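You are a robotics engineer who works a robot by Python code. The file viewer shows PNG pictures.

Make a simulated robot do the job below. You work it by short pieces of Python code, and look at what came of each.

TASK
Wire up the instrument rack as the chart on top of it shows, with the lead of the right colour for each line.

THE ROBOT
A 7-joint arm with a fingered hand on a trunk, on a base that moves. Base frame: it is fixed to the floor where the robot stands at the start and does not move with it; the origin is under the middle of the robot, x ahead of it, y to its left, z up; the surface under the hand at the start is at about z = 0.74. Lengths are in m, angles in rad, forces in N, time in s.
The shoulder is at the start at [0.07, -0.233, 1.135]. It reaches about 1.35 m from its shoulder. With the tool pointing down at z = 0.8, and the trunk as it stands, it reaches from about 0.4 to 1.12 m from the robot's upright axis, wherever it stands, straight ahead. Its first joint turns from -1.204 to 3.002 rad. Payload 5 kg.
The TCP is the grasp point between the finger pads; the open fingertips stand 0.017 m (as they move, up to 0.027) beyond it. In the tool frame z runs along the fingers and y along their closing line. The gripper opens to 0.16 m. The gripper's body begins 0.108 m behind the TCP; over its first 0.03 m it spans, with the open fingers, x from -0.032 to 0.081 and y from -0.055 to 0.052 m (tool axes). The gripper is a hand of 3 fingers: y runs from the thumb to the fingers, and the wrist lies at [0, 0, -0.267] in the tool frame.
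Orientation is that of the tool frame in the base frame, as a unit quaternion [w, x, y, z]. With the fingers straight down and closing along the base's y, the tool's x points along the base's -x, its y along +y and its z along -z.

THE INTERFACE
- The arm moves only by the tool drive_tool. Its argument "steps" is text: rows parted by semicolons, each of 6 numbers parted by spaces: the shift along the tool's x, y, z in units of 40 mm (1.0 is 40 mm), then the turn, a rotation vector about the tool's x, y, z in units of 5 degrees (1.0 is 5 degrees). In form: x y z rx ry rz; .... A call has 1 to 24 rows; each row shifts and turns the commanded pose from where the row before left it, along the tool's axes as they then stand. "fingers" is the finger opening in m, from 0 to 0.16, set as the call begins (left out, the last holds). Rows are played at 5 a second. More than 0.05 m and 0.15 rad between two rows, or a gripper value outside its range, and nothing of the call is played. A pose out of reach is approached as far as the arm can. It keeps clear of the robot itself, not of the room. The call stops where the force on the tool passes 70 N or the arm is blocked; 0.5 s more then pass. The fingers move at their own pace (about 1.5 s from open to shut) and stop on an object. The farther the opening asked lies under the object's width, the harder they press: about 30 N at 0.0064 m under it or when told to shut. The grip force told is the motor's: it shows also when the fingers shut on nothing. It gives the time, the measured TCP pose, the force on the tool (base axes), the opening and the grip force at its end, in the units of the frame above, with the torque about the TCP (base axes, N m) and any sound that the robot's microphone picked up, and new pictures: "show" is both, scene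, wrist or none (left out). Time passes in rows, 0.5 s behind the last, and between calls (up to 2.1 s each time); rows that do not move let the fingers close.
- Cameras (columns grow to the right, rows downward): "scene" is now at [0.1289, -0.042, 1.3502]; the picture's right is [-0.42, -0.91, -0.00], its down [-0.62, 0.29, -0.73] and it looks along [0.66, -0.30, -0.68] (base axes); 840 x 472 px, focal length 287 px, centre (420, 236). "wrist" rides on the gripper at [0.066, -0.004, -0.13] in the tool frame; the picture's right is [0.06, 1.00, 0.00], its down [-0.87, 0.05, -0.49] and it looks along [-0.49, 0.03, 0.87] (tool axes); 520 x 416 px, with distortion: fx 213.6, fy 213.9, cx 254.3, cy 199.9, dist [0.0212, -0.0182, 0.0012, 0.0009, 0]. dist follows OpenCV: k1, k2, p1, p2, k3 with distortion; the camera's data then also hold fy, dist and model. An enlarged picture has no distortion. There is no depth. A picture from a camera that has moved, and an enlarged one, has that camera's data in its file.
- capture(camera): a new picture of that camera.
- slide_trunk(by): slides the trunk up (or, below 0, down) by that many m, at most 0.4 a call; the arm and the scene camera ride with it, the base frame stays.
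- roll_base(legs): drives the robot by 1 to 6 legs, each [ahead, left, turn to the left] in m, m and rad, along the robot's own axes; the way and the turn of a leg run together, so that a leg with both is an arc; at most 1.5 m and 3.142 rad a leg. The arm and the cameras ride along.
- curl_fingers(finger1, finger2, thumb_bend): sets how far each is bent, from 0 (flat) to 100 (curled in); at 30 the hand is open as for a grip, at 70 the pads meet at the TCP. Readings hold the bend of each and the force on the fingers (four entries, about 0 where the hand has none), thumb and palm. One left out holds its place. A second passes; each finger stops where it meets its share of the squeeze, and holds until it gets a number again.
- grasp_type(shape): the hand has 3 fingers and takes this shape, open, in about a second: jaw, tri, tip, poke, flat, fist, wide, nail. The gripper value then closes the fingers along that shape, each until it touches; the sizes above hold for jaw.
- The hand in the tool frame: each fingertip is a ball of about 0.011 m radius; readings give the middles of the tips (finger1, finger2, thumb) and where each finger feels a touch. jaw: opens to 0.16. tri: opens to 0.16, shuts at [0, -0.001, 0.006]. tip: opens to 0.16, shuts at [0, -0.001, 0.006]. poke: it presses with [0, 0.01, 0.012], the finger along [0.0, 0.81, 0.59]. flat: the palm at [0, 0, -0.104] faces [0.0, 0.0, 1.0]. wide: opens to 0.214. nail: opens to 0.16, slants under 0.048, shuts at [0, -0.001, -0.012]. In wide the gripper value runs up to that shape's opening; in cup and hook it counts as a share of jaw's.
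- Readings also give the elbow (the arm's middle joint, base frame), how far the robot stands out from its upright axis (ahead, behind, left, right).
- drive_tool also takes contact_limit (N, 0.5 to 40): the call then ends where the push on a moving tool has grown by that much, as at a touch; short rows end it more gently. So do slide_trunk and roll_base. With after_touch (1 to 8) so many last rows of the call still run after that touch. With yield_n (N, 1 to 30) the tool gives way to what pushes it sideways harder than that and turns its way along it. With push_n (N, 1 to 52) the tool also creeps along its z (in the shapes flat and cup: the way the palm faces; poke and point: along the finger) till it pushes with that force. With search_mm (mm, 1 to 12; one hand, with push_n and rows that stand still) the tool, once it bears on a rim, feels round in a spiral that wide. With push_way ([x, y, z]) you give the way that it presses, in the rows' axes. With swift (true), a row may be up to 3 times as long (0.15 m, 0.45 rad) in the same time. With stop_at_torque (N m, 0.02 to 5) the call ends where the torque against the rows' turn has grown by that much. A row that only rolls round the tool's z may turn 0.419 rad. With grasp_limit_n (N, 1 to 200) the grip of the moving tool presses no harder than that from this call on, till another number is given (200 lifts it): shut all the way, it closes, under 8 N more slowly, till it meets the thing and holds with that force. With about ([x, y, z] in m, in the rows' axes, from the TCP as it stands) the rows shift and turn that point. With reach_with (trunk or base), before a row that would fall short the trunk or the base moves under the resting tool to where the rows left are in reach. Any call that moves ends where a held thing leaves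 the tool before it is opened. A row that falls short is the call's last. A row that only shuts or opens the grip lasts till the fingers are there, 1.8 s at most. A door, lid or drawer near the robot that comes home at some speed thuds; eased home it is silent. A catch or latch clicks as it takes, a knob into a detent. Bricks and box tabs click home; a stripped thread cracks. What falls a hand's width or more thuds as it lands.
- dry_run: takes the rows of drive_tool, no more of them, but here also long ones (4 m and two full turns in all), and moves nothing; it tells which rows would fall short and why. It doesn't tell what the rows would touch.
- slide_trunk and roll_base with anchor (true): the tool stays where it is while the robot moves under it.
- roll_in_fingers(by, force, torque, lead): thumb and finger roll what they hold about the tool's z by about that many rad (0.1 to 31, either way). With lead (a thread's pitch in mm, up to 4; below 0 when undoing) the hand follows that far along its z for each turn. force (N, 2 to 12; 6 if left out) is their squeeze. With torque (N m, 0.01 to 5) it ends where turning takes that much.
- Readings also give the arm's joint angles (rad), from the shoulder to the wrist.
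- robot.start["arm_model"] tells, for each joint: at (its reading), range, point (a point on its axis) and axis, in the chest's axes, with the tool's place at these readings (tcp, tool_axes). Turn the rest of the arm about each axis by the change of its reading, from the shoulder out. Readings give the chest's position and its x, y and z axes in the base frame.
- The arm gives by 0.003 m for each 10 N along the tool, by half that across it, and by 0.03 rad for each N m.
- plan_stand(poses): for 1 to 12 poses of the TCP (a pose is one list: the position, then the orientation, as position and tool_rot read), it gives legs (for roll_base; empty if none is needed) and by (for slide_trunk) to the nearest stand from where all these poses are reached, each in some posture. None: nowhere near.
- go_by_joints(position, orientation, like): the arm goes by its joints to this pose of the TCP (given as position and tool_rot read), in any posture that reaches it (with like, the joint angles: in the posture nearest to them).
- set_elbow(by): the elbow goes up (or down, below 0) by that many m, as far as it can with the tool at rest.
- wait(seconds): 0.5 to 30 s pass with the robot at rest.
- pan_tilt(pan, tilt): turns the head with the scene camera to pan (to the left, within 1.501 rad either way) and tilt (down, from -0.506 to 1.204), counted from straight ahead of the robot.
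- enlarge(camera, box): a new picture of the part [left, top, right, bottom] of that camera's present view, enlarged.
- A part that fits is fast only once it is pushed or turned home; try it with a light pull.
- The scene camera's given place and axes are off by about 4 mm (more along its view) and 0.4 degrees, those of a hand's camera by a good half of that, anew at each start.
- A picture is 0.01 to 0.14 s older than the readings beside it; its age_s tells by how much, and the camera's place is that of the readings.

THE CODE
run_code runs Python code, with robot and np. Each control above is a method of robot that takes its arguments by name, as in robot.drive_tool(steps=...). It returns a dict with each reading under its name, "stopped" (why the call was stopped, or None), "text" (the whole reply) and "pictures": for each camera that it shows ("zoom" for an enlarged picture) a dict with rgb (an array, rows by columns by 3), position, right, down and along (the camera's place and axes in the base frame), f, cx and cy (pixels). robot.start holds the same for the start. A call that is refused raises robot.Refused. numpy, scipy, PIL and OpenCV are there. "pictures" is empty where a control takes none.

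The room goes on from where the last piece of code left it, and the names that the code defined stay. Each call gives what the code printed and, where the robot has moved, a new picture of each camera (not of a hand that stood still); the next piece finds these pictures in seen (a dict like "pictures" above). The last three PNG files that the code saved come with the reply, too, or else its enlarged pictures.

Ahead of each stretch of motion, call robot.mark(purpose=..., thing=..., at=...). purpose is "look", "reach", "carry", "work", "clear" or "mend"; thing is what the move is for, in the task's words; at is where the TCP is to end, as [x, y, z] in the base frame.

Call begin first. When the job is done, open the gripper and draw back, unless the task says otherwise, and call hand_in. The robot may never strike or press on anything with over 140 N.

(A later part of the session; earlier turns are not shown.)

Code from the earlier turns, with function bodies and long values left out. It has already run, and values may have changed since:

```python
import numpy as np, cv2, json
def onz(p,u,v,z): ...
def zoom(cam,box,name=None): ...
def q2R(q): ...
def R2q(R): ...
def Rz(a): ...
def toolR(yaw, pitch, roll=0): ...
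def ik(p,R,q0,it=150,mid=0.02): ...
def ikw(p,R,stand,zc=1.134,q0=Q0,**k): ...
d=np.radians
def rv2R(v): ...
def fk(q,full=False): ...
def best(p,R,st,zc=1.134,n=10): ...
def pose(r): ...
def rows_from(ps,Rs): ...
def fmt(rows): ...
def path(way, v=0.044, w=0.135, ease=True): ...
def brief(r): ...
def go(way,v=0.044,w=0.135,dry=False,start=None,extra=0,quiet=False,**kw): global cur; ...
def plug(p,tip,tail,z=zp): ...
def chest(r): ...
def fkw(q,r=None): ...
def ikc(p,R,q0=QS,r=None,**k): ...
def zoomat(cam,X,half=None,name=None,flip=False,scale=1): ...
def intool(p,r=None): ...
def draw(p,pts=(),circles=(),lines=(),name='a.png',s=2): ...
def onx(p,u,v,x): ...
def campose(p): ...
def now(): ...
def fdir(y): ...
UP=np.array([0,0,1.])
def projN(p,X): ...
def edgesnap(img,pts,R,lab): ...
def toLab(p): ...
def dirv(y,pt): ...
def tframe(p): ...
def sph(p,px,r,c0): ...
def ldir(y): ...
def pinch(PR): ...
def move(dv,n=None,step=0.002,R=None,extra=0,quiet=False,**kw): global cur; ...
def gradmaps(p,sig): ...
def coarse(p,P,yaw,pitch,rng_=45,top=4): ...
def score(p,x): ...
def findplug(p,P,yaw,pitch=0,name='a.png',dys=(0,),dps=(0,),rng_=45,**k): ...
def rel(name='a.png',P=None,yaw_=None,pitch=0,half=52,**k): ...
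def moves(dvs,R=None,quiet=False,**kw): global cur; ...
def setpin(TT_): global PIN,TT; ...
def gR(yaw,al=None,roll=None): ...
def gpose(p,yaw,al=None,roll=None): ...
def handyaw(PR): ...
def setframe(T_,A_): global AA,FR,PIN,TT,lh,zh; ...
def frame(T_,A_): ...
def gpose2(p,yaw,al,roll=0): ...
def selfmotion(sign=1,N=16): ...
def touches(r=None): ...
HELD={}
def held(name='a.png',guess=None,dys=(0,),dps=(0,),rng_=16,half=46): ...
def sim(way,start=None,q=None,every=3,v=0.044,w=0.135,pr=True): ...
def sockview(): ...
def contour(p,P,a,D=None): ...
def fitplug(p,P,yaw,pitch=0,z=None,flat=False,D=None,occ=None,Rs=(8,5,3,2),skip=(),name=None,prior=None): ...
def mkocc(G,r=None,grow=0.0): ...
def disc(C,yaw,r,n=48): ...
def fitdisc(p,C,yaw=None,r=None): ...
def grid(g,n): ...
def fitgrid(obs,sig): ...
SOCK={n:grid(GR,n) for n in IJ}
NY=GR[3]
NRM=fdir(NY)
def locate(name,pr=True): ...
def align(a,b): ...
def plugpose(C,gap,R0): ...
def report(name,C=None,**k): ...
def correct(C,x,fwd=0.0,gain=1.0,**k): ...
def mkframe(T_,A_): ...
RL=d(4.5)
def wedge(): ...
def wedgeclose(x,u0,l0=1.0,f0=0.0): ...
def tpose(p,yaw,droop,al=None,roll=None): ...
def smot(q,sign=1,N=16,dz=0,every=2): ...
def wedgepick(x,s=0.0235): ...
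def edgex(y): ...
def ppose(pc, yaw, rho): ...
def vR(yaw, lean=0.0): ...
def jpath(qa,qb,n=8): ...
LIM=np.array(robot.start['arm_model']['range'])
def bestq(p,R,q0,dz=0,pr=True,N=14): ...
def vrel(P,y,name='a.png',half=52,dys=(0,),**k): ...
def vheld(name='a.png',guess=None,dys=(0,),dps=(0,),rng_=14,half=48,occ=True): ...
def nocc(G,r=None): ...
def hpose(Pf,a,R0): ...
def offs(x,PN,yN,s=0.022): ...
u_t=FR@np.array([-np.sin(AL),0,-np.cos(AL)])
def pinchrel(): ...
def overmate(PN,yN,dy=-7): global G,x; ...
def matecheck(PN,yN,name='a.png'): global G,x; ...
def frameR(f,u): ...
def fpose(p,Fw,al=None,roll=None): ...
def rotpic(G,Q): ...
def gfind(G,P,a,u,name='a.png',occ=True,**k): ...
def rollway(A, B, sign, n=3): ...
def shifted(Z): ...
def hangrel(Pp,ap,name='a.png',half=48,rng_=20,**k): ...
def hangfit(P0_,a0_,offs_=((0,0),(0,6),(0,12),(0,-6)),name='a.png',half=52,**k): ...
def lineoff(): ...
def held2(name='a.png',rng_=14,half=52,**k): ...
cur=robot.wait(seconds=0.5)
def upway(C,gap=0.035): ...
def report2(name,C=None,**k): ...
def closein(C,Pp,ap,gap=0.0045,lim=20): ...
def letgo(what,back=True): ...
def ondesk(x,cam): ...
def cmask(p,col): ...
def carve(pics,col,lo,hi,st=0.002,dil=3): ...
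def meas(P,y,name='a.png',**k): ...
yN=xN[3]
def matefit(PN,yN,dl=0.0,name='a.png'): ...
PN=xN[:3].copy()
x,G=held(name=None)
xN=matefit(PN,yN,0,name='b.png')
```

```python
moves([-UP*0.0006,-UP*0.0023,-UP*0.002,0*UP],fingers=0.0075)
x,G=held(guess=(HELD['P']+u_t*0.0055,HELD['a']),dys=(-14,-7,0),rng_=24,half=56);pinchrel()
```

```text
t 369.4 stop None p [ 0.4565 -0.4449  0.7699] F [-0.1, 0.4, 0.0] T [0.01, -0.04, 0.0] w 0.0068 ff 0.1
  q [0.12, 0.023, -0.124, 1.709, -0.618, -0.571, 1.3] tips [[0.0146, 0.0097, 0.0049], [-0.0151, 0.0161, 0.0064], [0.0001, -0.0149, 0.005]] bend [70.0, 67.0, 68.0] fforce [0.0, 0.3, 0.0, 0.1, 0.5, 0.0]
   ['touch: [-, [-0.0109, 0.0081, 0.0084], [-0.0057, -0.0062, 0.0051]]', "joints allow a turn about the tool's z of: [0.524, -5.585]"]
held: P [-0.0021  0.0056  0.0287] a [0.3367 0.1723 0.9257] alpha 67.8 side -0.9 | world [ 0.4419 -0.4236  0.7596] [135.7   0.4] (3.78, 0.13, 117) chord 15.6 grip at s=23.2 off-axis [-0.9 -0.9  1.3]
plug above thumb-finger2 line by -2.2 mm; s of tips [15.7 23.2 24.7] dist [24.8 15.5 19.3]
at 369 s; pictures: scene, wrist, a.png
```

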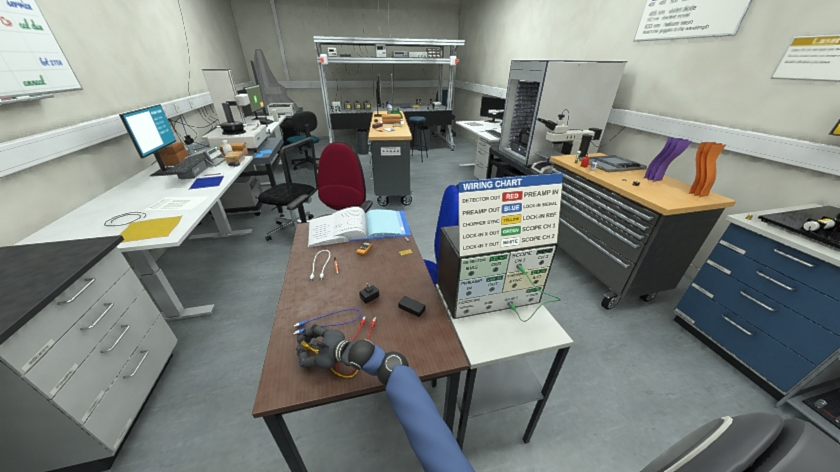

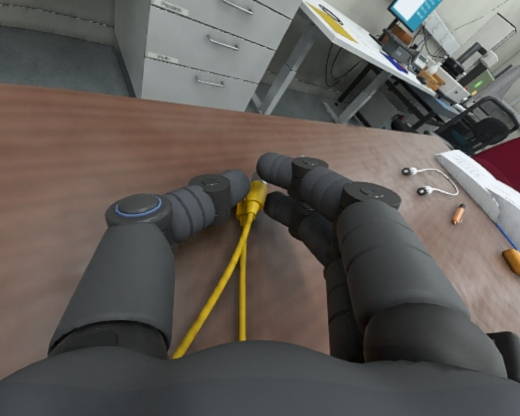

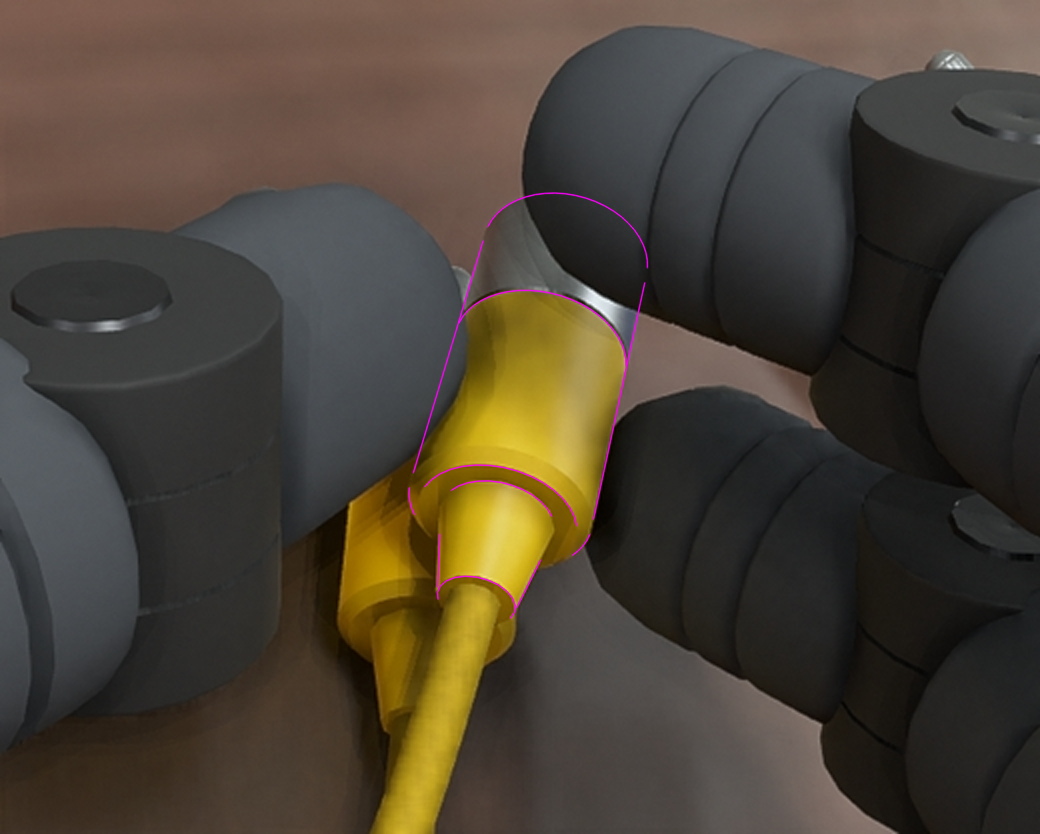

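```python
moves([-UP*0.0017,0*UP])
x,G=held(guess=(HELD['P']+u_t*0.0015,HELD['a']),dys=(-4,0),rng_=20,half=56);pinchrel()
```

```text
t 370.3 stop None p [ 0.4557 -0.4476  0.7683] F [0.3, -0.6, -0.2] T [0.0, 0.03, -0.02] w 0.0068 ff 0.3
  q [0.119, 0.023, -0.124, 1.707, -0.614, -0.569, 1.297] tips [[0.0146, 0.0097, 0.0049], [-0.0151, 0.0161, 0.0064], [0.0001, -0.0149, 0.005]] bend [70.0, 67.0, 68.0] fforce [0.0, 0.4, 0.1, 0.1, 0.3, 0.0]
   ['touch: [-, [-0.009, 0.0091, 0.0068], [-0.0043, -0.0045, 0.0046]]', "joints allow a turn about the tool's z of: [0.524, -5.585]"]
held: P [0.0005 0.0065 0.0265] a [0.3593 0.1746 0.9167] alpha 66.5 side -0.3 | world [ 0.4408 -0.4243  0.761 ] [136.2   1.8] (3.8, 0.08, 114) chord 14.6 grip at s=22.3 off-axis [-0.4 -0.5  0.8]
plug above thumb-finger2 line by 0.6 mm; s of tips [14.1 22.3 23.6] dist [21.8 15.5 19.1]
at 370 s; pictures: scene, wrist, a.png
```

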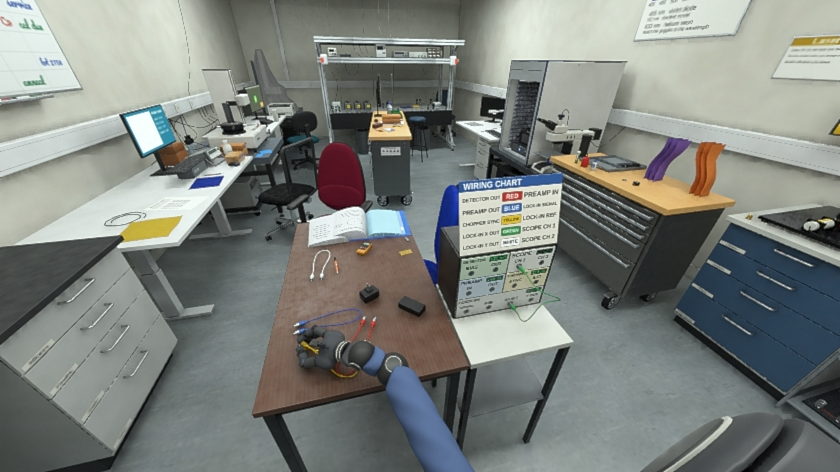

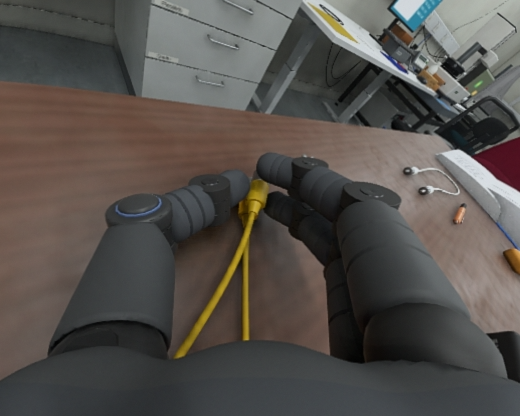

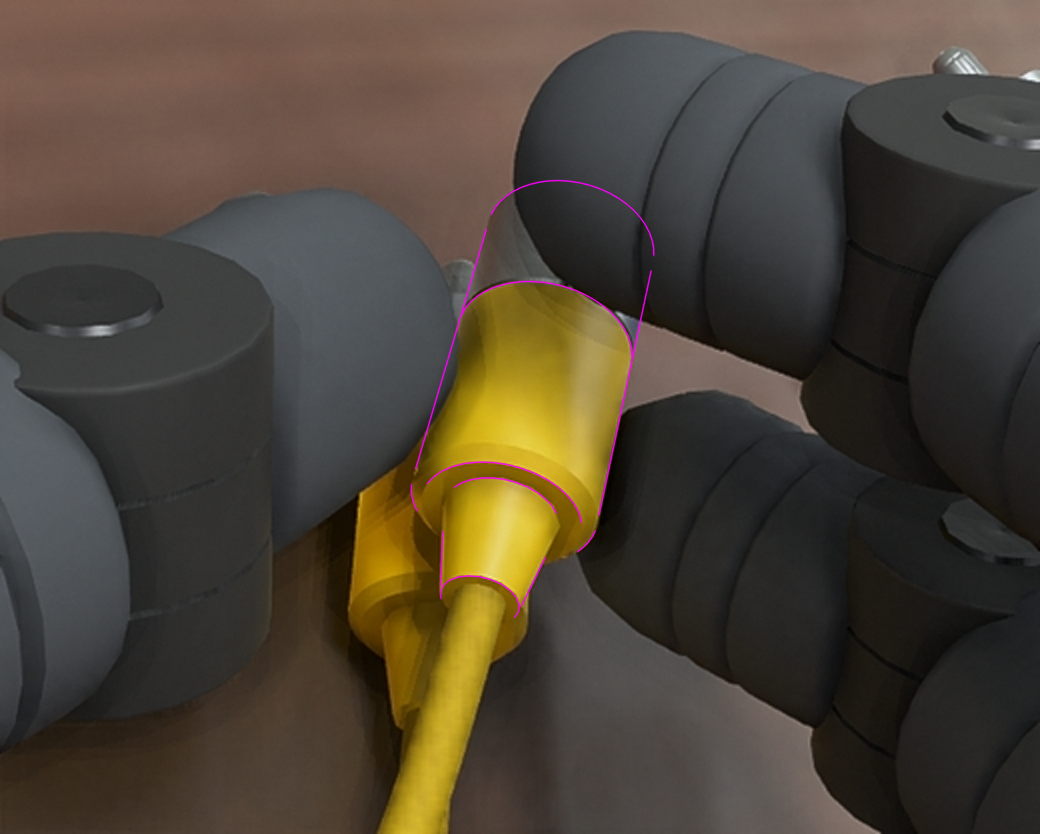

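```python
moves([0*UP,0*UP],fingers=0,grasp_limit_n=6,quiet=True)
x,G=held(name=None);pinchrel()
robot.mark(purpose='carry',thing='yellow lead to LOCK-IN REF',at=list(SOCK['REF']-NRM*0.06))
moves([UP*0.002,UP*0.006,UP*0.012],fingers=0,grasp_limit_n=12)
Pp,ap=held2()
```

```text
held: P [0.0007 0.007  0.0254] a [0.3699 0.185  0.9105] alpha 65.6 side -0.5 | world [ 0.4417 -0.4245  0.7618] [135.9   2.7] (3.37, 0.06, 102) chord 15.3 grip at s=22.1 off-axis [-0.  -0.1  0.5]
plug above thumb-finger2 line by 1.3 mm; s of tips [13.8 21.6 23.4] dist [21.3 15.7 18.6]
t 372.3 stop None p [ 0.4556 -0.4462  0.7884] F [0.0, -0.5, -0.8] T [-0.02, -0.01, 0.01] w 0.0023 ff 11.4
  q [0.127, 0.023, -0.122, 1.737, -0.632, -0.602, 1.325] tips [[0.0153, 0.0027, 0.0031], [-0.016, 0.0161, 0.0066], [0.0003, -0.012, 0.004]] bend [73.0, 67.0, 69.0] fforce [0.2, 8.0, 0.0, 0.1, 8.7, 0.0]
   ['touch: [-, [-0.0103, 0.0102, 0.0065], [-0.0035, -0.0032, 0.0039]]', "joints allow a turn about the tool's z of: [0.524, -5.585]"]
held P [ 1.   8.  25.5] alpha 65.4 side 0.6 (2.57, 0.03, 79) chord 15.2, its middle over the axis 0.2
plug above thumb-finger2 line by 1.3 mm; s of tips [15.8 22.3 23.2] dist [22.1 14.6 18. ]
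at 372 s; pictures: scene, wrist, a.png
```

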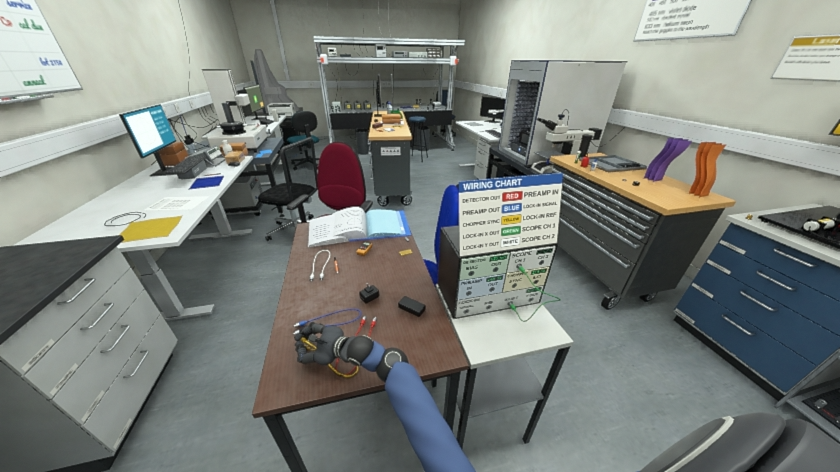

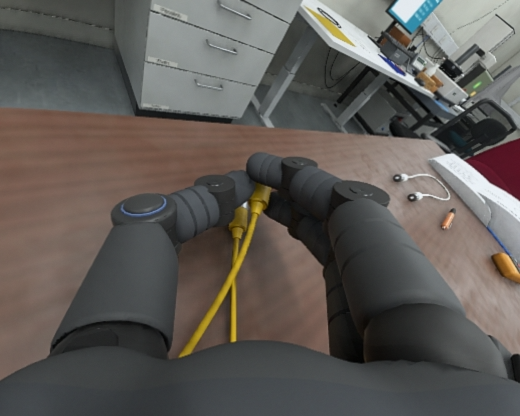

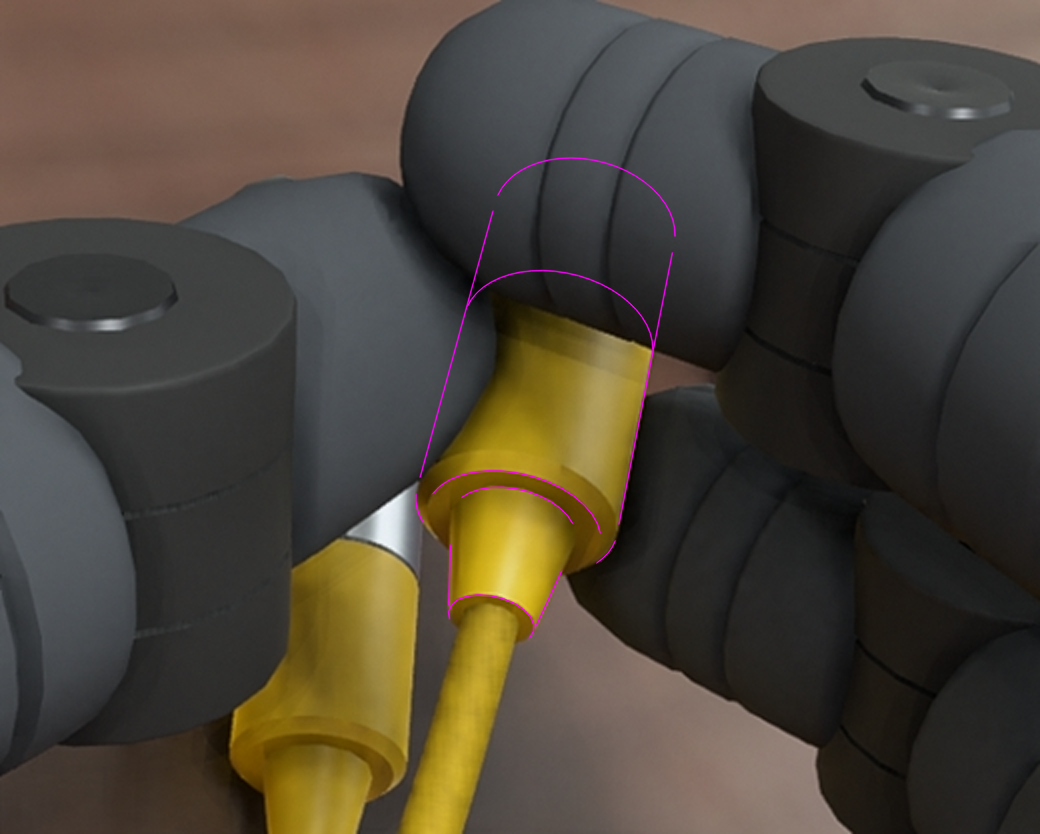

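```python
PR=now()
wayA=[(np.array([0.475,-0.51,0.92]),gR(d(139))),(np.array([0.49,-0.60,1.10]),gR(d(140))),(np.array([0.49,-0.63,1.215]),gR(d(140)))]
qA=sim(wayA,start=PR,every=3)
tg=plugpose(SOCK['REF'],0.03,gR(NY,roll=RL+d(8)))
wayB=[(np.array([0.49,-0.70,1.24]),gR(d(140))),(np.array([0.54,-0.72,1.08]),gR(d(136))),(np.array([0.72,-0.68,0.90]),gR(d(118))),(np.array([1.0,-0.675,0.845]),gR(d(95),roll=RL+d(5))),(tg[0]-NRM*0.10+UP*0.035,tg[1]),tg]
qB=sim(wayB,start=wayA[-1],q=qA,every=3)
print(fkw(np.array(cur['joint angles']))[2][0], tg[0])
```

```text
3 tcp [ 0.47 -0.49  0.89] q [ 0.13  0.05 -0.09  1.95 -0.81 -0.71  1.55] elbow [ 0.84 -1.08  0.79] wrist [ 0.65 -0.66  0.98] 
6 tcp [ 0.48 -0.55  1.  ] q [ 0.19  0.11 -0.09  2.19 -1.08 -0.83  1.94] elbow [ 0.86 -1.04  0.8 ] wrist [ 0.67 -0.72  1.09] 
9 tcp [ 0.49 -0.6   1.11] q [ 0.43  0.25 -0.17  2.39 -1.43 -0.86  2.58] elbow [ 0.92 -0.91  0.86] wrist [ 0.68 -0.77  1.21] 
12 tcp [ 0.49 -0.63  1.22] q [ 0.85  0.52 -0.48  2.48 -1.47 -0.77  3.  ] elbow [ 1.03 -0.76  1.03] wrist [ 0.68 -0.79  1.31] 
3 tcp [ 0.5  -0.71  1.21] q [ 1.11  0.65 -0.79  2.51 -1.47 -0.8   3.  ] elbow [ 1.08 -0.72  1.15] wrist [ 0.67 -0.81  1.32] SHORT 0.079
6 tcp [ 0.54 -0.72  1.09] q [ 0.44  0.76 -0.62  2.51 -0.8  -1.    2.63] elbow [ 1.16 -0.93  0.97] wrist [ 0.71 -0.84  1.16] SHORT 0.085
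9 tcp [ 0.61 -0.7   0.98] q [-0.14  0.66 -0.37  2.51 -0.25 -0.88  1.82] elbow [ 1.16 -1.16  0.88] wrist [ 0.76 -0.89  1.07] SHORT 0.026
12 tcp [ 0.7  -0.68  0.91] q [-0.38  0.65 -0.22  2.44 -0.06 -0.68  1.66] elbow [ 1.18 -1.27  0.91] wrist [ 0.82 -0.9   1.  ] 
15 tcp [ 0.83 -0.68  0.87] q [-0.58  0.7  -0.05  2.39  0.06 -0.56  1.72] elbow [ 1.21 -1.34  0.96] wrist [ 0.91 -0.91  0.97] 
18 tcp [ 0.95 -0.68  0.85] q [-0.73  0.74  0.12  2.32  0.12 -0.46  1.86] elbow [ 1.24 -1.38  1.01] wrist [ 1.   -0.92  0.95] 
21 tcp [ 1.08 -0.66  0.83] q [-0.79  0.78  0.26  2.2   0.1  -0.43  2.06] elbow [ 1.26 -1.38  1.04] wrist [ 1.08 -0.9   0.93] 
24 tcp [ 1.11 -0.55  0.78] q [-0.52  0.82  0.13  1.98  0.04 -0.46  2.14] elbow [ 1.26 -1.28  0.99] wrist [ 1.11 -0.79  0.9 ] 
25 tcp [ 1.11 -0.53  0.78] q [-0.47  0.82  0.11  1.95  0.03 -0.46  2.14] elbow [ 1.26 -1.26  0.98] wrist [ 1.11 -0.77  0.89] 
[ 0.7385 -1.1996  1.3378] [ 1.1108 -0.5322  0.7785]
at 372 s; pictures: none, as the robot has not moved
```

```python
import io,contextlib
def chk(way,start,q=None,sh=(0,0,0),lab=''):
    sh=np.array(sh,float);q=np.array(cur['joint angles'] if q is None else q)
    st=(start[0]+sh,start[1]);q,_,_=ikc(st[0],st[1],q,it=60,mid=0)
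    ps,Rs=path([st]+[(p+sh,R) for p,R in way]);Q=[];E=[]
    for i in range(1,len(ps)):
        q,e1,e2=ikc(ps[i],Rs[i],q,it=12,mid=0);Q.append(q);E.append(e1)
    Q=np.array(Q);m=np.minimum(Q-LIM[:,0],LIM[:,1]-Q).min(0)
    print(lab,'rows',len(Q),'short %.3f'%max(E),'margins',m.round(2),'end',q.round(2));return Q
def dR(yaw,dr,roll=None):return tpose([0,0,0],d(yaw),d(dr),roll=roll)[1]
for sy in (0,0.1,0.15,0.2):
    for dr in (-15,0,20):
        w=[(np.array([0.475,-0.51,0.92]),dR(139,dr*0.3)),(np.array([0.49,-0.60,1.10]),dR(140,dr*.7)),(np.array([0.49,-0.63,1.22]),dR(140,dr)),(np.array([0.49,-0.69,1.25]),dR(140,dr)),(np.array([0.54,-0.71,1.08]),dR(136,dr*.6))]+wayB[2:]
        Q=chk(w,PR,sh=(0,sy,0),lab='back %.2f droop %d'%(sy,dr))
```

```text
back 0.00 droop -15 rows 36 short 0.083 margins [0.66 0.43 1.88 0.   0.13 1.09 0.22] end [-0.23  0.22  0.6   1.93 -0.57 -0.54  1.73]
back 0.00 droop 0 rows 36 short 0.082 margins [0.37 0.43 1.79 0.   0.   1.02 0.  ] end [-0.47  0.79  0.13  1.95  0.   -0.46  2.13]
back 0.00 droop 20 rows 36 short 0.062 margins [0.92 0.43 1.34 0.   0.   0.94 0.  ] end [-0.06  1.36 -0.83  1.93  0.56 -0.54  2.52]
back 0.10 droop -15 rows 36 short 0.000 margins [0.9  0.42 1.88 0.07 0.17 1.18 0.53] end [-0.01  0.18  0.61  1.77 -0.59 -0.61  1.59]
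back 0.10 droop 0 rows 36 short 0.001 margins [0.76 0.44 2.1  0.07 0.   1.14 0.  ] end [-0.14  0.42  0.37  1.78 -0.39 -0.53  1.81]
back 0.10 droop 20 rows 36 short 0.015 margins [0.58 0.44 1.65 0.09 0.   1.09 0.  ] end [-0.19  0.99 -0.2   1.79  0.09 -0.48  2.31]
back 0.15 droop -15 rows 36 short 0.000 margins [0.99 0.44 1.91 0.17 0.19 1.21 0.65] end [ 0.07  0.2   0.58  1.68 -0.55 -0.61  1.55]
back 0.15 droop 0 rows 36 short 0.000 margins [0.87 0.44 2.12 0.18 0.   1.18 0.08] end [-0.03  0.41  0.35  1.69 -0.39 -0.54  1.77]
back 0.15 droop 20 rows 36 short 0.012 margins [0.73 0.44 1.71 0.2  0.   1.1  0.  ] end [-0.09  0.84 -0.09  1.7  -0.07 -0.47  2.19]
back 0.20 droop -15 rows 36 short 0.000 margins [1.07 0.44 1.94 0.28 0.22 1.23 0.76] end [ 0.15  0.22  0.54  1.58 -0.51 -0.61  1.5 ]
back 0.20 droop 0 rows 36 short 0.000 margins [0.98 0.44 2.12 0.29 0.   1.19 0.24] end [ 0.08  0.38  0.36  1.58 -0.41 -0.54  1.69]
back 0.20 droop 20 rows 36 short 0.008 margins [0.87 0.44 1.76 0.3  0.   1.08 0.  ] end [ 0.05  0.87 -0.22  1.6  -0.06 -0.45  2.23]
at 372 s; pictures: none, as the robot has not moved
```

```python
for dr in (-15,-8,0):
  for x0 in (0.44,0.40,0.36):
    wA=[(np.array([0.455,-0.52,0.93]),dR(140,dr*0.3)),(np.array([x0+0.01,-0.585,1.11]),dR(142,dr*.8)),(np.array([x0,-0.61,1.21]),dR(143,dr))]
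    wB=[(np.array([x0,-0.645,1.245]),dR(143,dr)),(np.array([x0+0.04,-0.66,1.08]),dR(138,dr*.8)),(np.array([0.68,-0.66,0.90]),dR(120,dr*.2))]+wayB[3:]
    Q=chk(wA+wB,PR,lab='x %.2f droop %d'%(x0,dr))
```

```text
x 0.44 droop -15 rows 36 short 0.000 margins [0.67 0.34 1.87 0.02 0.21 1.11 0.51] end [-0.23  0.21  0.61  1.93 -0.58 -0.55  1.72]
x 0.40 droop -15 rows 37 short 0.000 margins [0.66 0.29 1.89 0.06 0.26 1.03 0.64] end [-0.24  0.23  0.59  1.94 -0.55 -0.54  1.74]
x 0.36 droop -15 rows 38 short 0.000 margins [0.63 0.24 1.93 0.1  0.3  0.96 0.73] end [-0.26  0.27  0.55  1.94 -0.51 -0.53  1.76]
x 0.44 droop -8 rows 36 short 0.000 margins [0.67 0.38 1.88 0.01 0.   1.07 0.12] end [-0.23  0.22  0.6   1.93 -0.57 -0.55  1.72]
x 0.40 droop -8 rows 37 short 0.000 margins [0.64 0.36 1.91 0.05 0.   0.99 0.14] end [-0.25  0.25  0.57  1.94 -0.54 -0.54  1.75]
x 0.36 droop -8 rows 38 short 0.000 margins [0.59 0.34 1.97 0.1  0.   0.91 0.15] end [-0.3   0.33  0.5   1.94 -0.46 -0.52  1.8 ]
x 0.44 droop 0 rows 36 short 0.001 margins [0.5  0.43 1.95 0.02 0.   1.02 0.  ] end [-0.38  0.5   0.36  1.94 -0.28 -0.48  1.92]
x 0.40 droop 0 rows 37 short 0.003 margins [0.46 0.43 1.86 0.06 0.   0.95 0.  ] end [-0.41  0.57  0.3   1.95 -0.21 -0.47  1.98]
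x 0.36 droop 0 rows 38 short 0.007 margins [0.41 0.41 1.81 0.1  0.   0.89 0.  ] end [-0.44  0.69  0.21  1.95 -0.1  -0.47  2.06]
at 372 s; pictures: none, as the robot has not moved
```

```python
x0=0.41;dr=-15
wA=[(np.array([0.455,-0.52,0.93]),dR(140,dr*0.3)),(np.array([x0+0.01,-0.585,1.11]),dR(142,dr*.8)),(np.array([x0,-0.61,1.21]),dR(143,dr))]
go(wA,start=now(),v=0.03)
Z=zoom('scene',[250,230,450,420],'b.png')
```

```text
t 376.2 stop None p [ 0.4115 -0.61    1.212 ] F [-0.1, 0.0, -0.7] T [-0.01, -0.04, 0.01] w 0.0014 ff 11.9
  q [0.41, 0.058, -0.204, 2.377, -1.124, -0.894, 2.22] tips [[0.0155, 0.0018, 0.0033], [-0.0139, 0.0154, 0.0077], [0.0003, -0.012, 0.004]] bend [73.0, 67.0, 69.0] fforce [0.0, 9.2, 0.0, 0.0, 10.0, 0.0]
   ['touch: [-, [-0.0089, 0.0096, 0.0062], [-0.0016, -0.0035, 0.0049]]', "joints allow a turn about the tool's z of: [0.698, -5.236]"]
  err [0.0015 0.     0.002 ] [-0.07  0.22 -0.23]
at 376 s; pictures: scene, wrist, b.png
```

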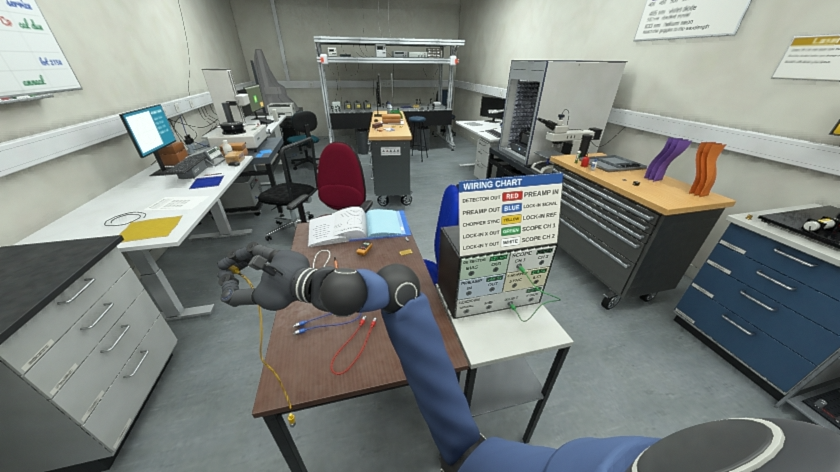

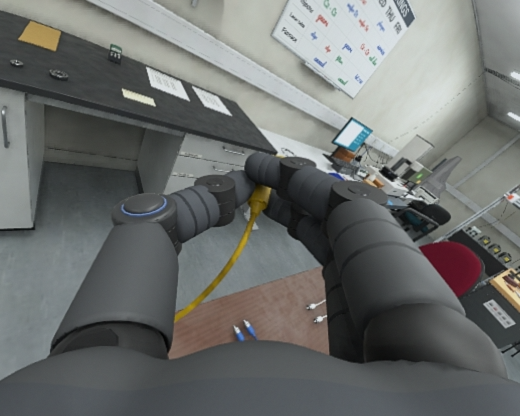

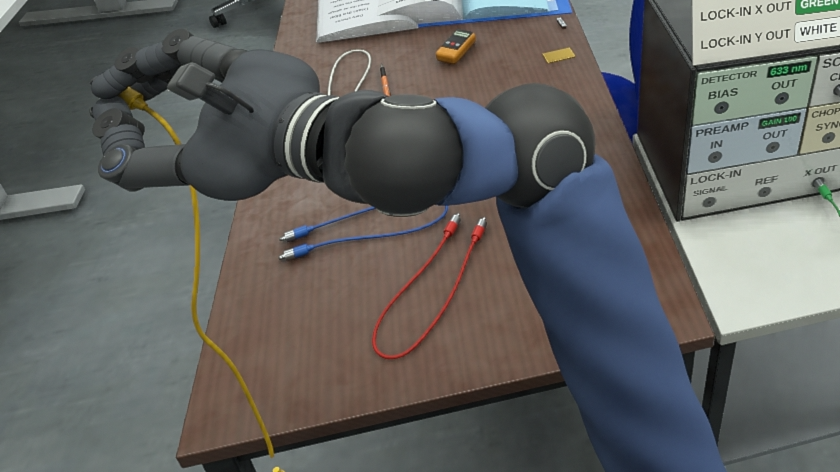

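```python
Z=zoom('scene',[250,385,340,440],'b.png')
p=robot.capture(camera='scene')['pictures']['scene']
for z in (0.70,0.74,0.78,0.82):print(z,onz(p,292,421,z))
print('edge',onz(p,253,414,0.739),onz(p,300,404,0.739),onz(p,465,367,0.739))
Pp,ap=held2(name=None)
```

```text
0.7 [ 0.4089 -0.644   0.7   ]
0.74 [ 0.4191 -0.6672  0.74  ]
0.78 [ 0.4293 -0.6904  0.78  ]
0.82 [ 0.4395 -0.7136  0.82  ]
edge [ 0.3154 -0.6155  0.739 ] [ 0.4376 -0.6256  0.739 ] [ 0.9314 -0.66    0.739 ]
held P [ 1.3  8.1 25.7] alpha 63.3 side -0.6 (2.31, 0.09, 69) chord 15.1, its middle over the axis 1.7
plug above thumb-finger2 line by 0.2 mm; s of tips [15.7 20.7 24. ] dist [22.4 13.5 17.4]
at 379 s; pictures: b.png
```

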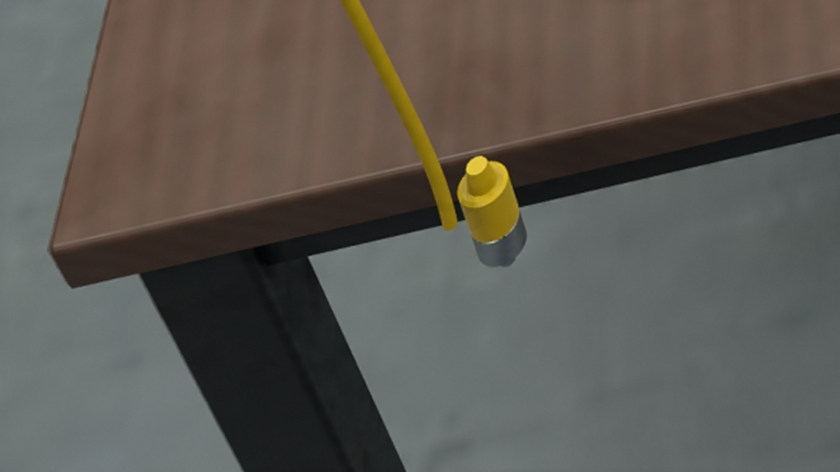

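```python
Z=zoom('scene',[250,385,340,440],'a.png')
Z=zoom('scene',[250,385,340,440],'b.png')
```

```text
at 382 s; pictures: a.png, b.png
```

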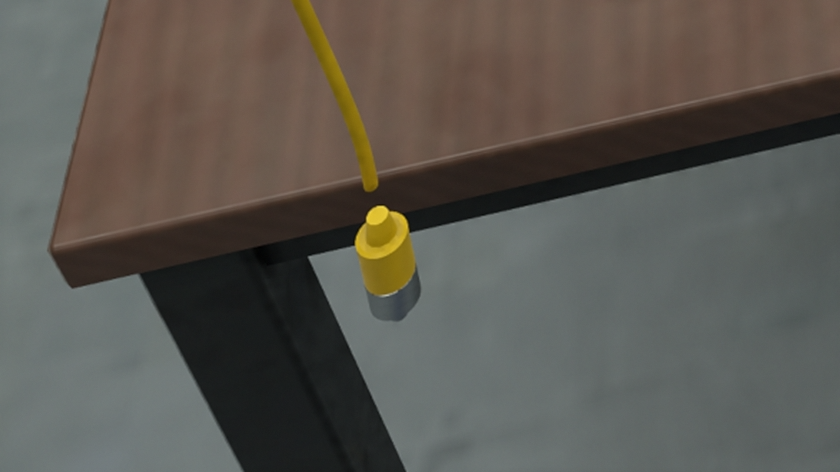

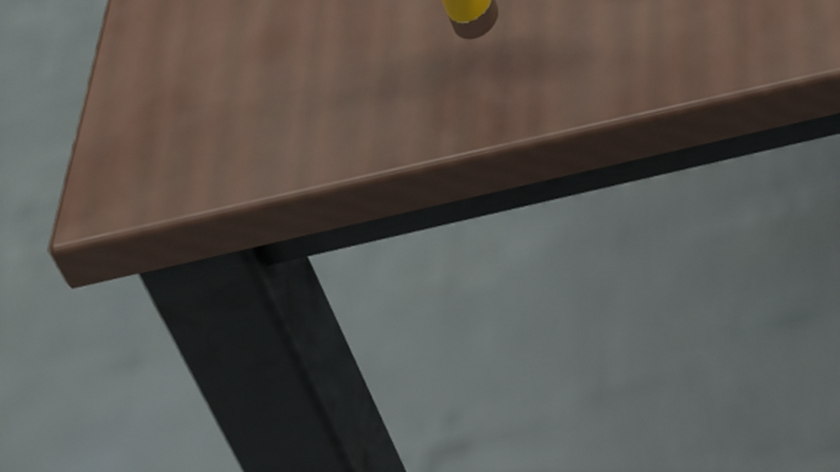

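```python
PR=now();tg=plugpose(SOCK['REF'],0.03,gR(NY,roll=RL+d(8)))
wB=[(np.array([0.40,-0.665,1.215]),dR(143,dr)),(np.array([0.43,-0.68,1.07]),dR(139,dr*.8)),(np.array([0.68,-0.665,0.90]),dR(120,dr*.2)),(np.array([1.0,-0.675,0.84]),gR(d(95),roll=RL+d(5))),(tg[0]-NRM*0.11+UP*0.03,tg[1]),tg]
Q=chk(wB,PR);go(wB,start=PR,dry=True);print(tg[0],np.degrees(np.arcsin(tg[1][2,2])))
```

```text
rows 26 short 0.000 margins [0.65 0.28 1.9  0.04 0.32 1.03 0.72] end [-0.25  0.28  0.57  1.93 -0.59 -0.55  1.8 ]
26 rows: every row is in reach
fingertips at the last pose, as now bent (base frame): [[1.11, -0.519, 0.792], [1.131, -0.526, 0.768], [1.101, -0.527, 0.775]]
[ 1.1116 -0.5326  0.779 ] -26.447050466960015
at 384 s; pictures: scene, wrist
```

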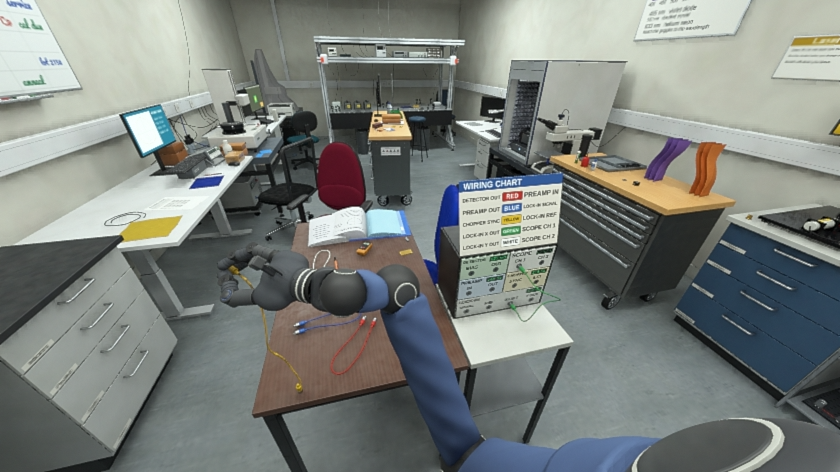

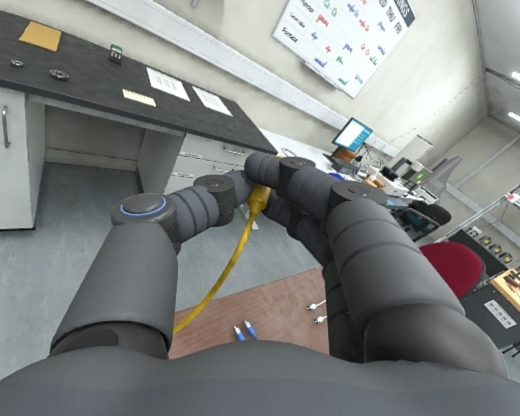

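```python
go(wB,start=now(),v=0.036,extra=1)
C,Pp,ap=report2('REF')
Z=zoom('scene',[430,280,590,470],'b.png')
```

```text
t 394.3 stop None p [ 1.1111 -0.5304  0.7795] F [-0.2, 0.2, -0.6] T [0.01, -0.01, -0.02] w 0.0014 ff 11.9
  q [-0.337, 0.443, 0.431, 1.951, -0.422, -0.515, 1.902] tips [[0.015, 0.0019, 0.0029], [-0.0153, 0.0139, 0.0078], [0.0002, -0.0118, 0.0058]] bend [73.0, 68.0, 69.0] fforce [0.0, 9.1, 0.1, 0.1, 10.1, 0.1]
   ['touch: [-, [-0.0092, 0.0094, 0.0048], [-0.0027, -0.0031, 0.0039]]', "joints allow a turn about the tool's z of: [1.571, -5.411]"]
  err [-0.0005  0.0022  0.0005] [ 0.32 -0.15  0.21]
sockets seen ['PREOUT', 'SYNC', 'SIGNAL', 'YOUT'] shift mm [-0.6 -0.2  0.4] worst 1.4
held P [ 2.8  8.7 24.5] alpha 61.3 side -0.7 (2.64, 0.05, 73) chord 14.1, its middle over the axis 0.6
plug above thumb-finger2 line by 2.8 mm; s of tips [15.2 21.2 22.1] dist [20.7 13.5 17. ]
pin tip rel socket: in -18.4 left 0.2 up 2.0 mm; yaw err -0.3 pitch 2.2
at 397 s; pictures: scene, wrist, a.png, b.png
```

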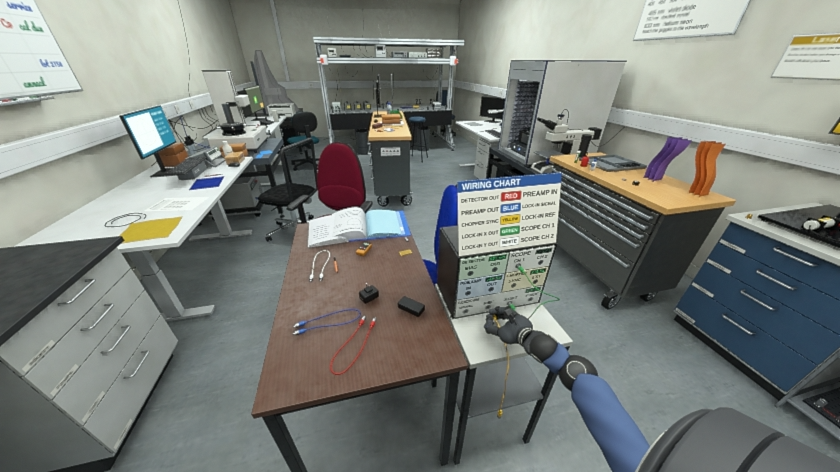

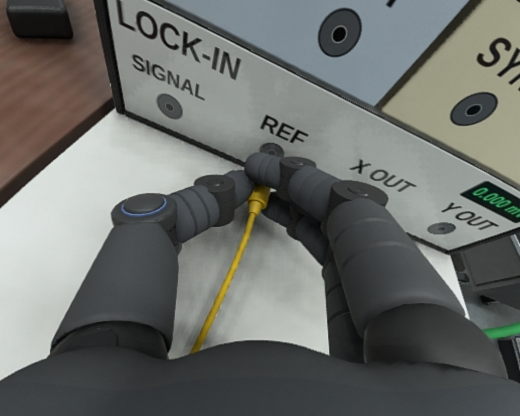

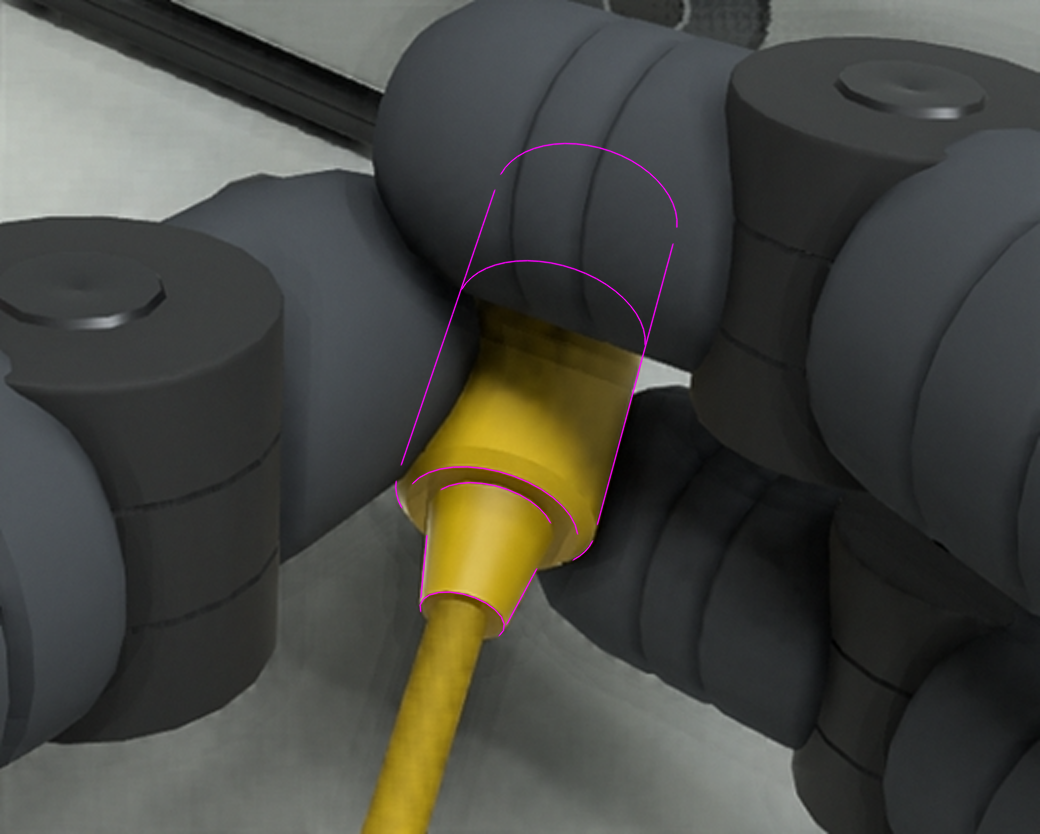

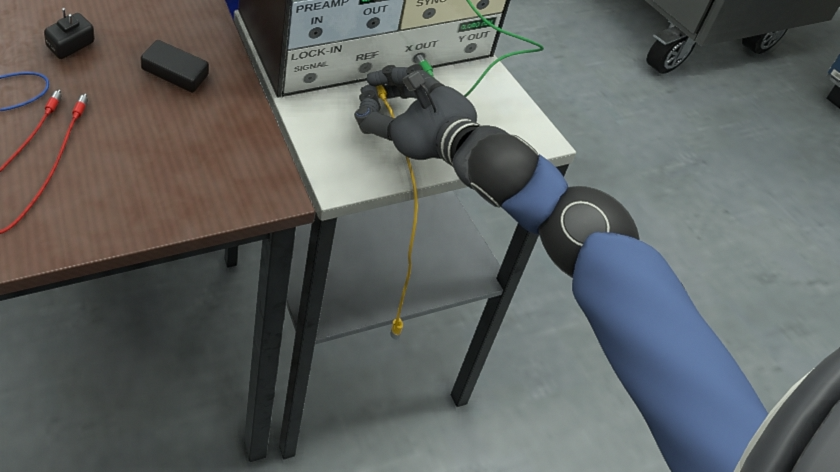

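```python
def pinoff(C,Pp,ap):
    v=C-(Pp+ap*0.009);g=v@NRM;return g,v-NRM*g
def insert(name,C,Pp,ap,what,lim=20,lim0=12):
    closein(C,Pp,ap,gap=0.005,lim=lim0)
    C,Pp,ap=report2(name);g,lat=pinoff(C,Pp,ap)
    if np.linalg.norm(lat)>0.0012:
        if np.linalg.norm(lat)>0.005 or g<0.002:print('off');return C,Pp,ap
        a=max(g-0.003,0);moves([lat*0.55+NRM*a/2,lat*0.3+NRM*a/2,0*UP],quiet=True)
        C,Pp,ap=report2(name);g,lat=pinoff(C,Pp,ap)
        if np.linalg.norm(lat)>0.0015:print('still off');return C,Pp,ap
    robot.mark(purpose='work',thing='press '+what+' home',at=list(np.array(cur['position'])+NRM*(g+0.009)))
    n=int(round((g+0.0155)/0.0012));R=pose(cur)[1]
    moves([NRM*0.0012+(lat*0.3 if i<2 else 0) for i in range(n)],contact_limit=13,fingers=0,grasp_limit_n=lim)
    return report2(name)
C,Pp,ap=insert('REF',C,Pp,ap,'the yellow plug in LOCK-IN REF',lim=16)
```

```text
t 400.2 stop None p [ 1.1144 -0.5158  0.7785] F [-0.1, -0.7, -0.1] T [0.03, -0.01, -0.02] w 0.0014 ff 11.7
  q [-0.311, 0.45, 0.422, 1.927, -0.424, -0.517, 1.901] tips [[0.015, 0.0019, 0.0029], [-0.0153, 0.0139, 0.0078], [0.0002, -0.0118, 0.0058]] bend [73.0, 68.0, 69.0] fforce [0.0, 9.2, 0.0, 0.0, 10.1, 0.0]
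   ['touch: [-, [-0.0101, 0.0087, 0.0046], [-0.0022, -0.0033, 0.004]]', "joints allow a turn about the tool's z of: [1.571, -5.585]"]
sockets seen ['PREOUT', 'SYNC', 'SIGNAL', 'YOUT'] shift mm [ 0.4 -0.4 -1.4] worst 1.8
held P [ 2.9  8.7 24.4] alpha 61.1 side -0.6 (2.65, 0.05, 74) chord 14.4, its middle over the axis 0.2
plug above thumb-finger2 line by 2.9 mm; s of tips [15.1 21.2 22. ] dist [20.6 13.6 17. ]
pin tip rel socket: in -4.4 left -1.4 up 1.1 mm; yaw err -0.2 pitch 2.4
sockets seen ['PREOUT', 'SYNC', 'SIGNAL', 'YOUT'] shift mm [0.  0.4 0.6] worst 1.8
held P [ 2.7  8.3 24.8] alpha 61.3 side -1.5 (2.94, 0.05, 77) chord 15.1, its middle over the axis 0.3
plug above thumb-finger2 line by 2.4 mm; s of tips [14.  21.1 23.3] dist [19.6 14.  17.7]
pin tip rel socket: in -2.9 left -0.3 up -0.3 mm; yaw err -1.1 pitch 1.9
t 408.8 stop None p [ 1.1138 -0.5006  0.7768] F [0.7, -10.5, -3.1] T [-0.07, 0.03, -0.05] w 0.0004 ff 15.8
  q [-0.283, 0.461, 0.403, 1.902, -0.421, -0.525, 1.901] tips [[0.0151, 0.0014, 0.0032], [-0.0144, 0.0123, 0.0064], [0.0001, -0.0116, 0.0043]] bend [74.0, 70.0, 70.0] fforce [0.1, 13.3, 0.0, 0.1, 14.8, 0.1]
   ['touch: [-, [-0.0091, 0.0065, 0.0038], [-0.0003, -0.0026, 0.0037]]', "joints allow a turn about the tool's z of: [1.571, -5.585]"]
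sockets seen ['PREOUT', 'SYNC', 'SIGNAL', 'YOUT'] shift mm [ 0.9  0.3 -0.2] worst 1.0
held P [ 1.7  7.7 18.7] alpha 67.5 side -0.9 (2.95, 0.09, 82) chord 12.7, its middle over the axis -2.1
plug above thumb-finger2 line by 5.5 mm; s of tips [10.8 16.  17.2] dist [18.5 13.2 16.9]
pin tip rel socket: in 4.6 left -0.0 up 0.0 mm; yaw err 0.7 pitch -4.1
at 409 s; pictures: scene, wrist, a.png
```

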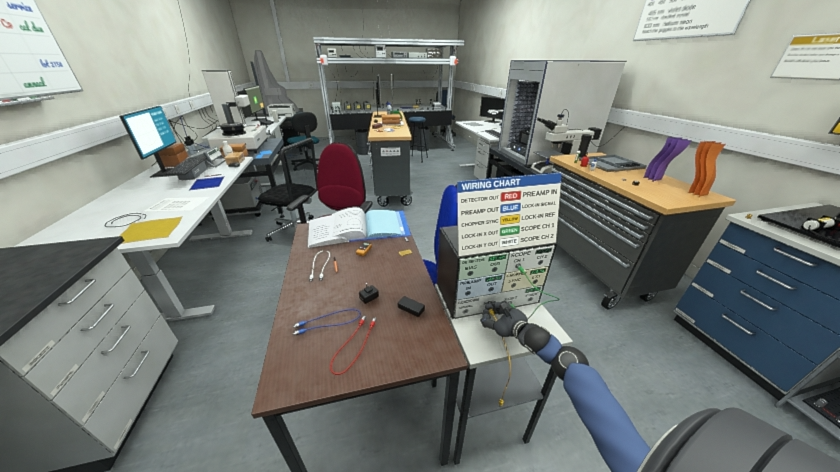

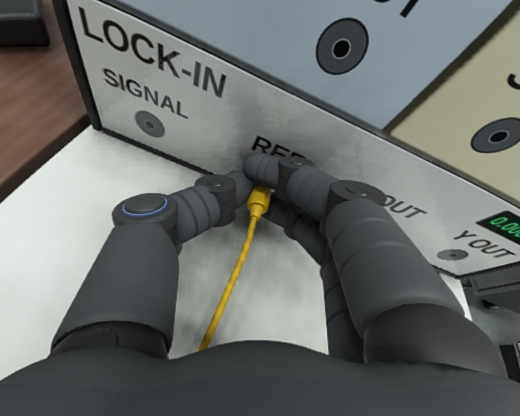

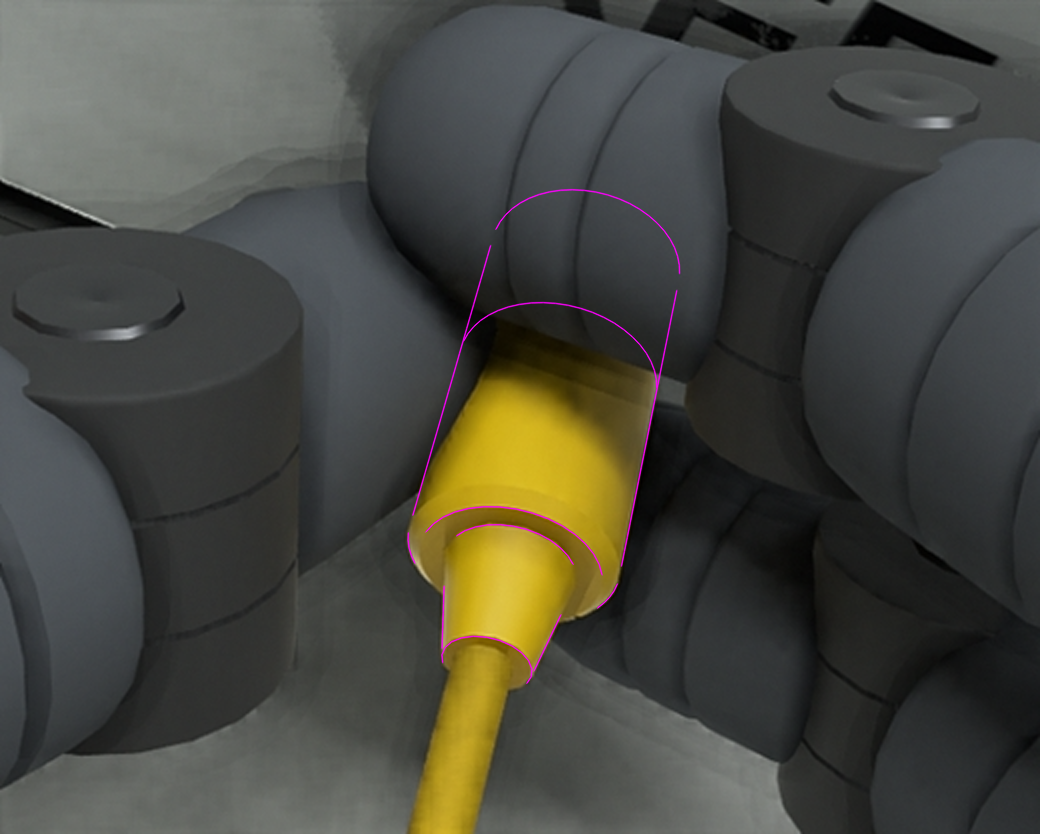

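```python
robot.mark(purpose='mend',thing='slide the fingertips back to the middle of the yellow plug',at=list(np.array(cur['position'])-NRM*0.006+UP*0.004))
moves([-NRM*0.0015+UP*0.0003,-NRM*0.0012+UP*0.0002]);C,Pp,ap=report2('REF')
```

```text
t 409.5 stop None p [ 1.1152 -0.5013  0.7772] F [0.6, -2.9, -2.1] T [-0.01, 0.0, 0.01] w 0.0 ff 15.9
  q [-0.284, 0.459, 0.405, 1.904, -0.419, -0.524, 1.899] tips [[0.0151, 0.0014, 0.0032], [-0.0144, 0.0123, 0.0064], [0.0001, -0.0109, 0.0034]] bend [74.0, 69.0, 70.0] fforce [0.1, 12.3, 0.1, 0.0, 13.1, 0.1]
   ['touch: [-, [-0.009, 0.008, 0.0052], [-0.0005, -0.0034, 0.0038]]', "joints allow a turn about the tool's z of: [1.571, -5.585]"]
sockets seen ['PREOUT', 'SYNC', 'SIGNAL', 'YOUT'] shift mm [ 0.1 -0.4 -0.1] worst 1.4
held P [ 1.5  8.  19.7] alpha 68.4 side -1.3 (2.84, 0.02, 79) chord 14.3, its middle over the axis -2.1
plug above thumb-finger2 line by 5.1 mm; s of tips [12.  16.7 18.8] dist [18.9 12.9 16.4]
pin tip rel socket: in 4.7 left -0.1 up -0.4 mm; yaw err 0.7 pitch -5.1
at 409 s; pictures: scene, wrist, a.png
```

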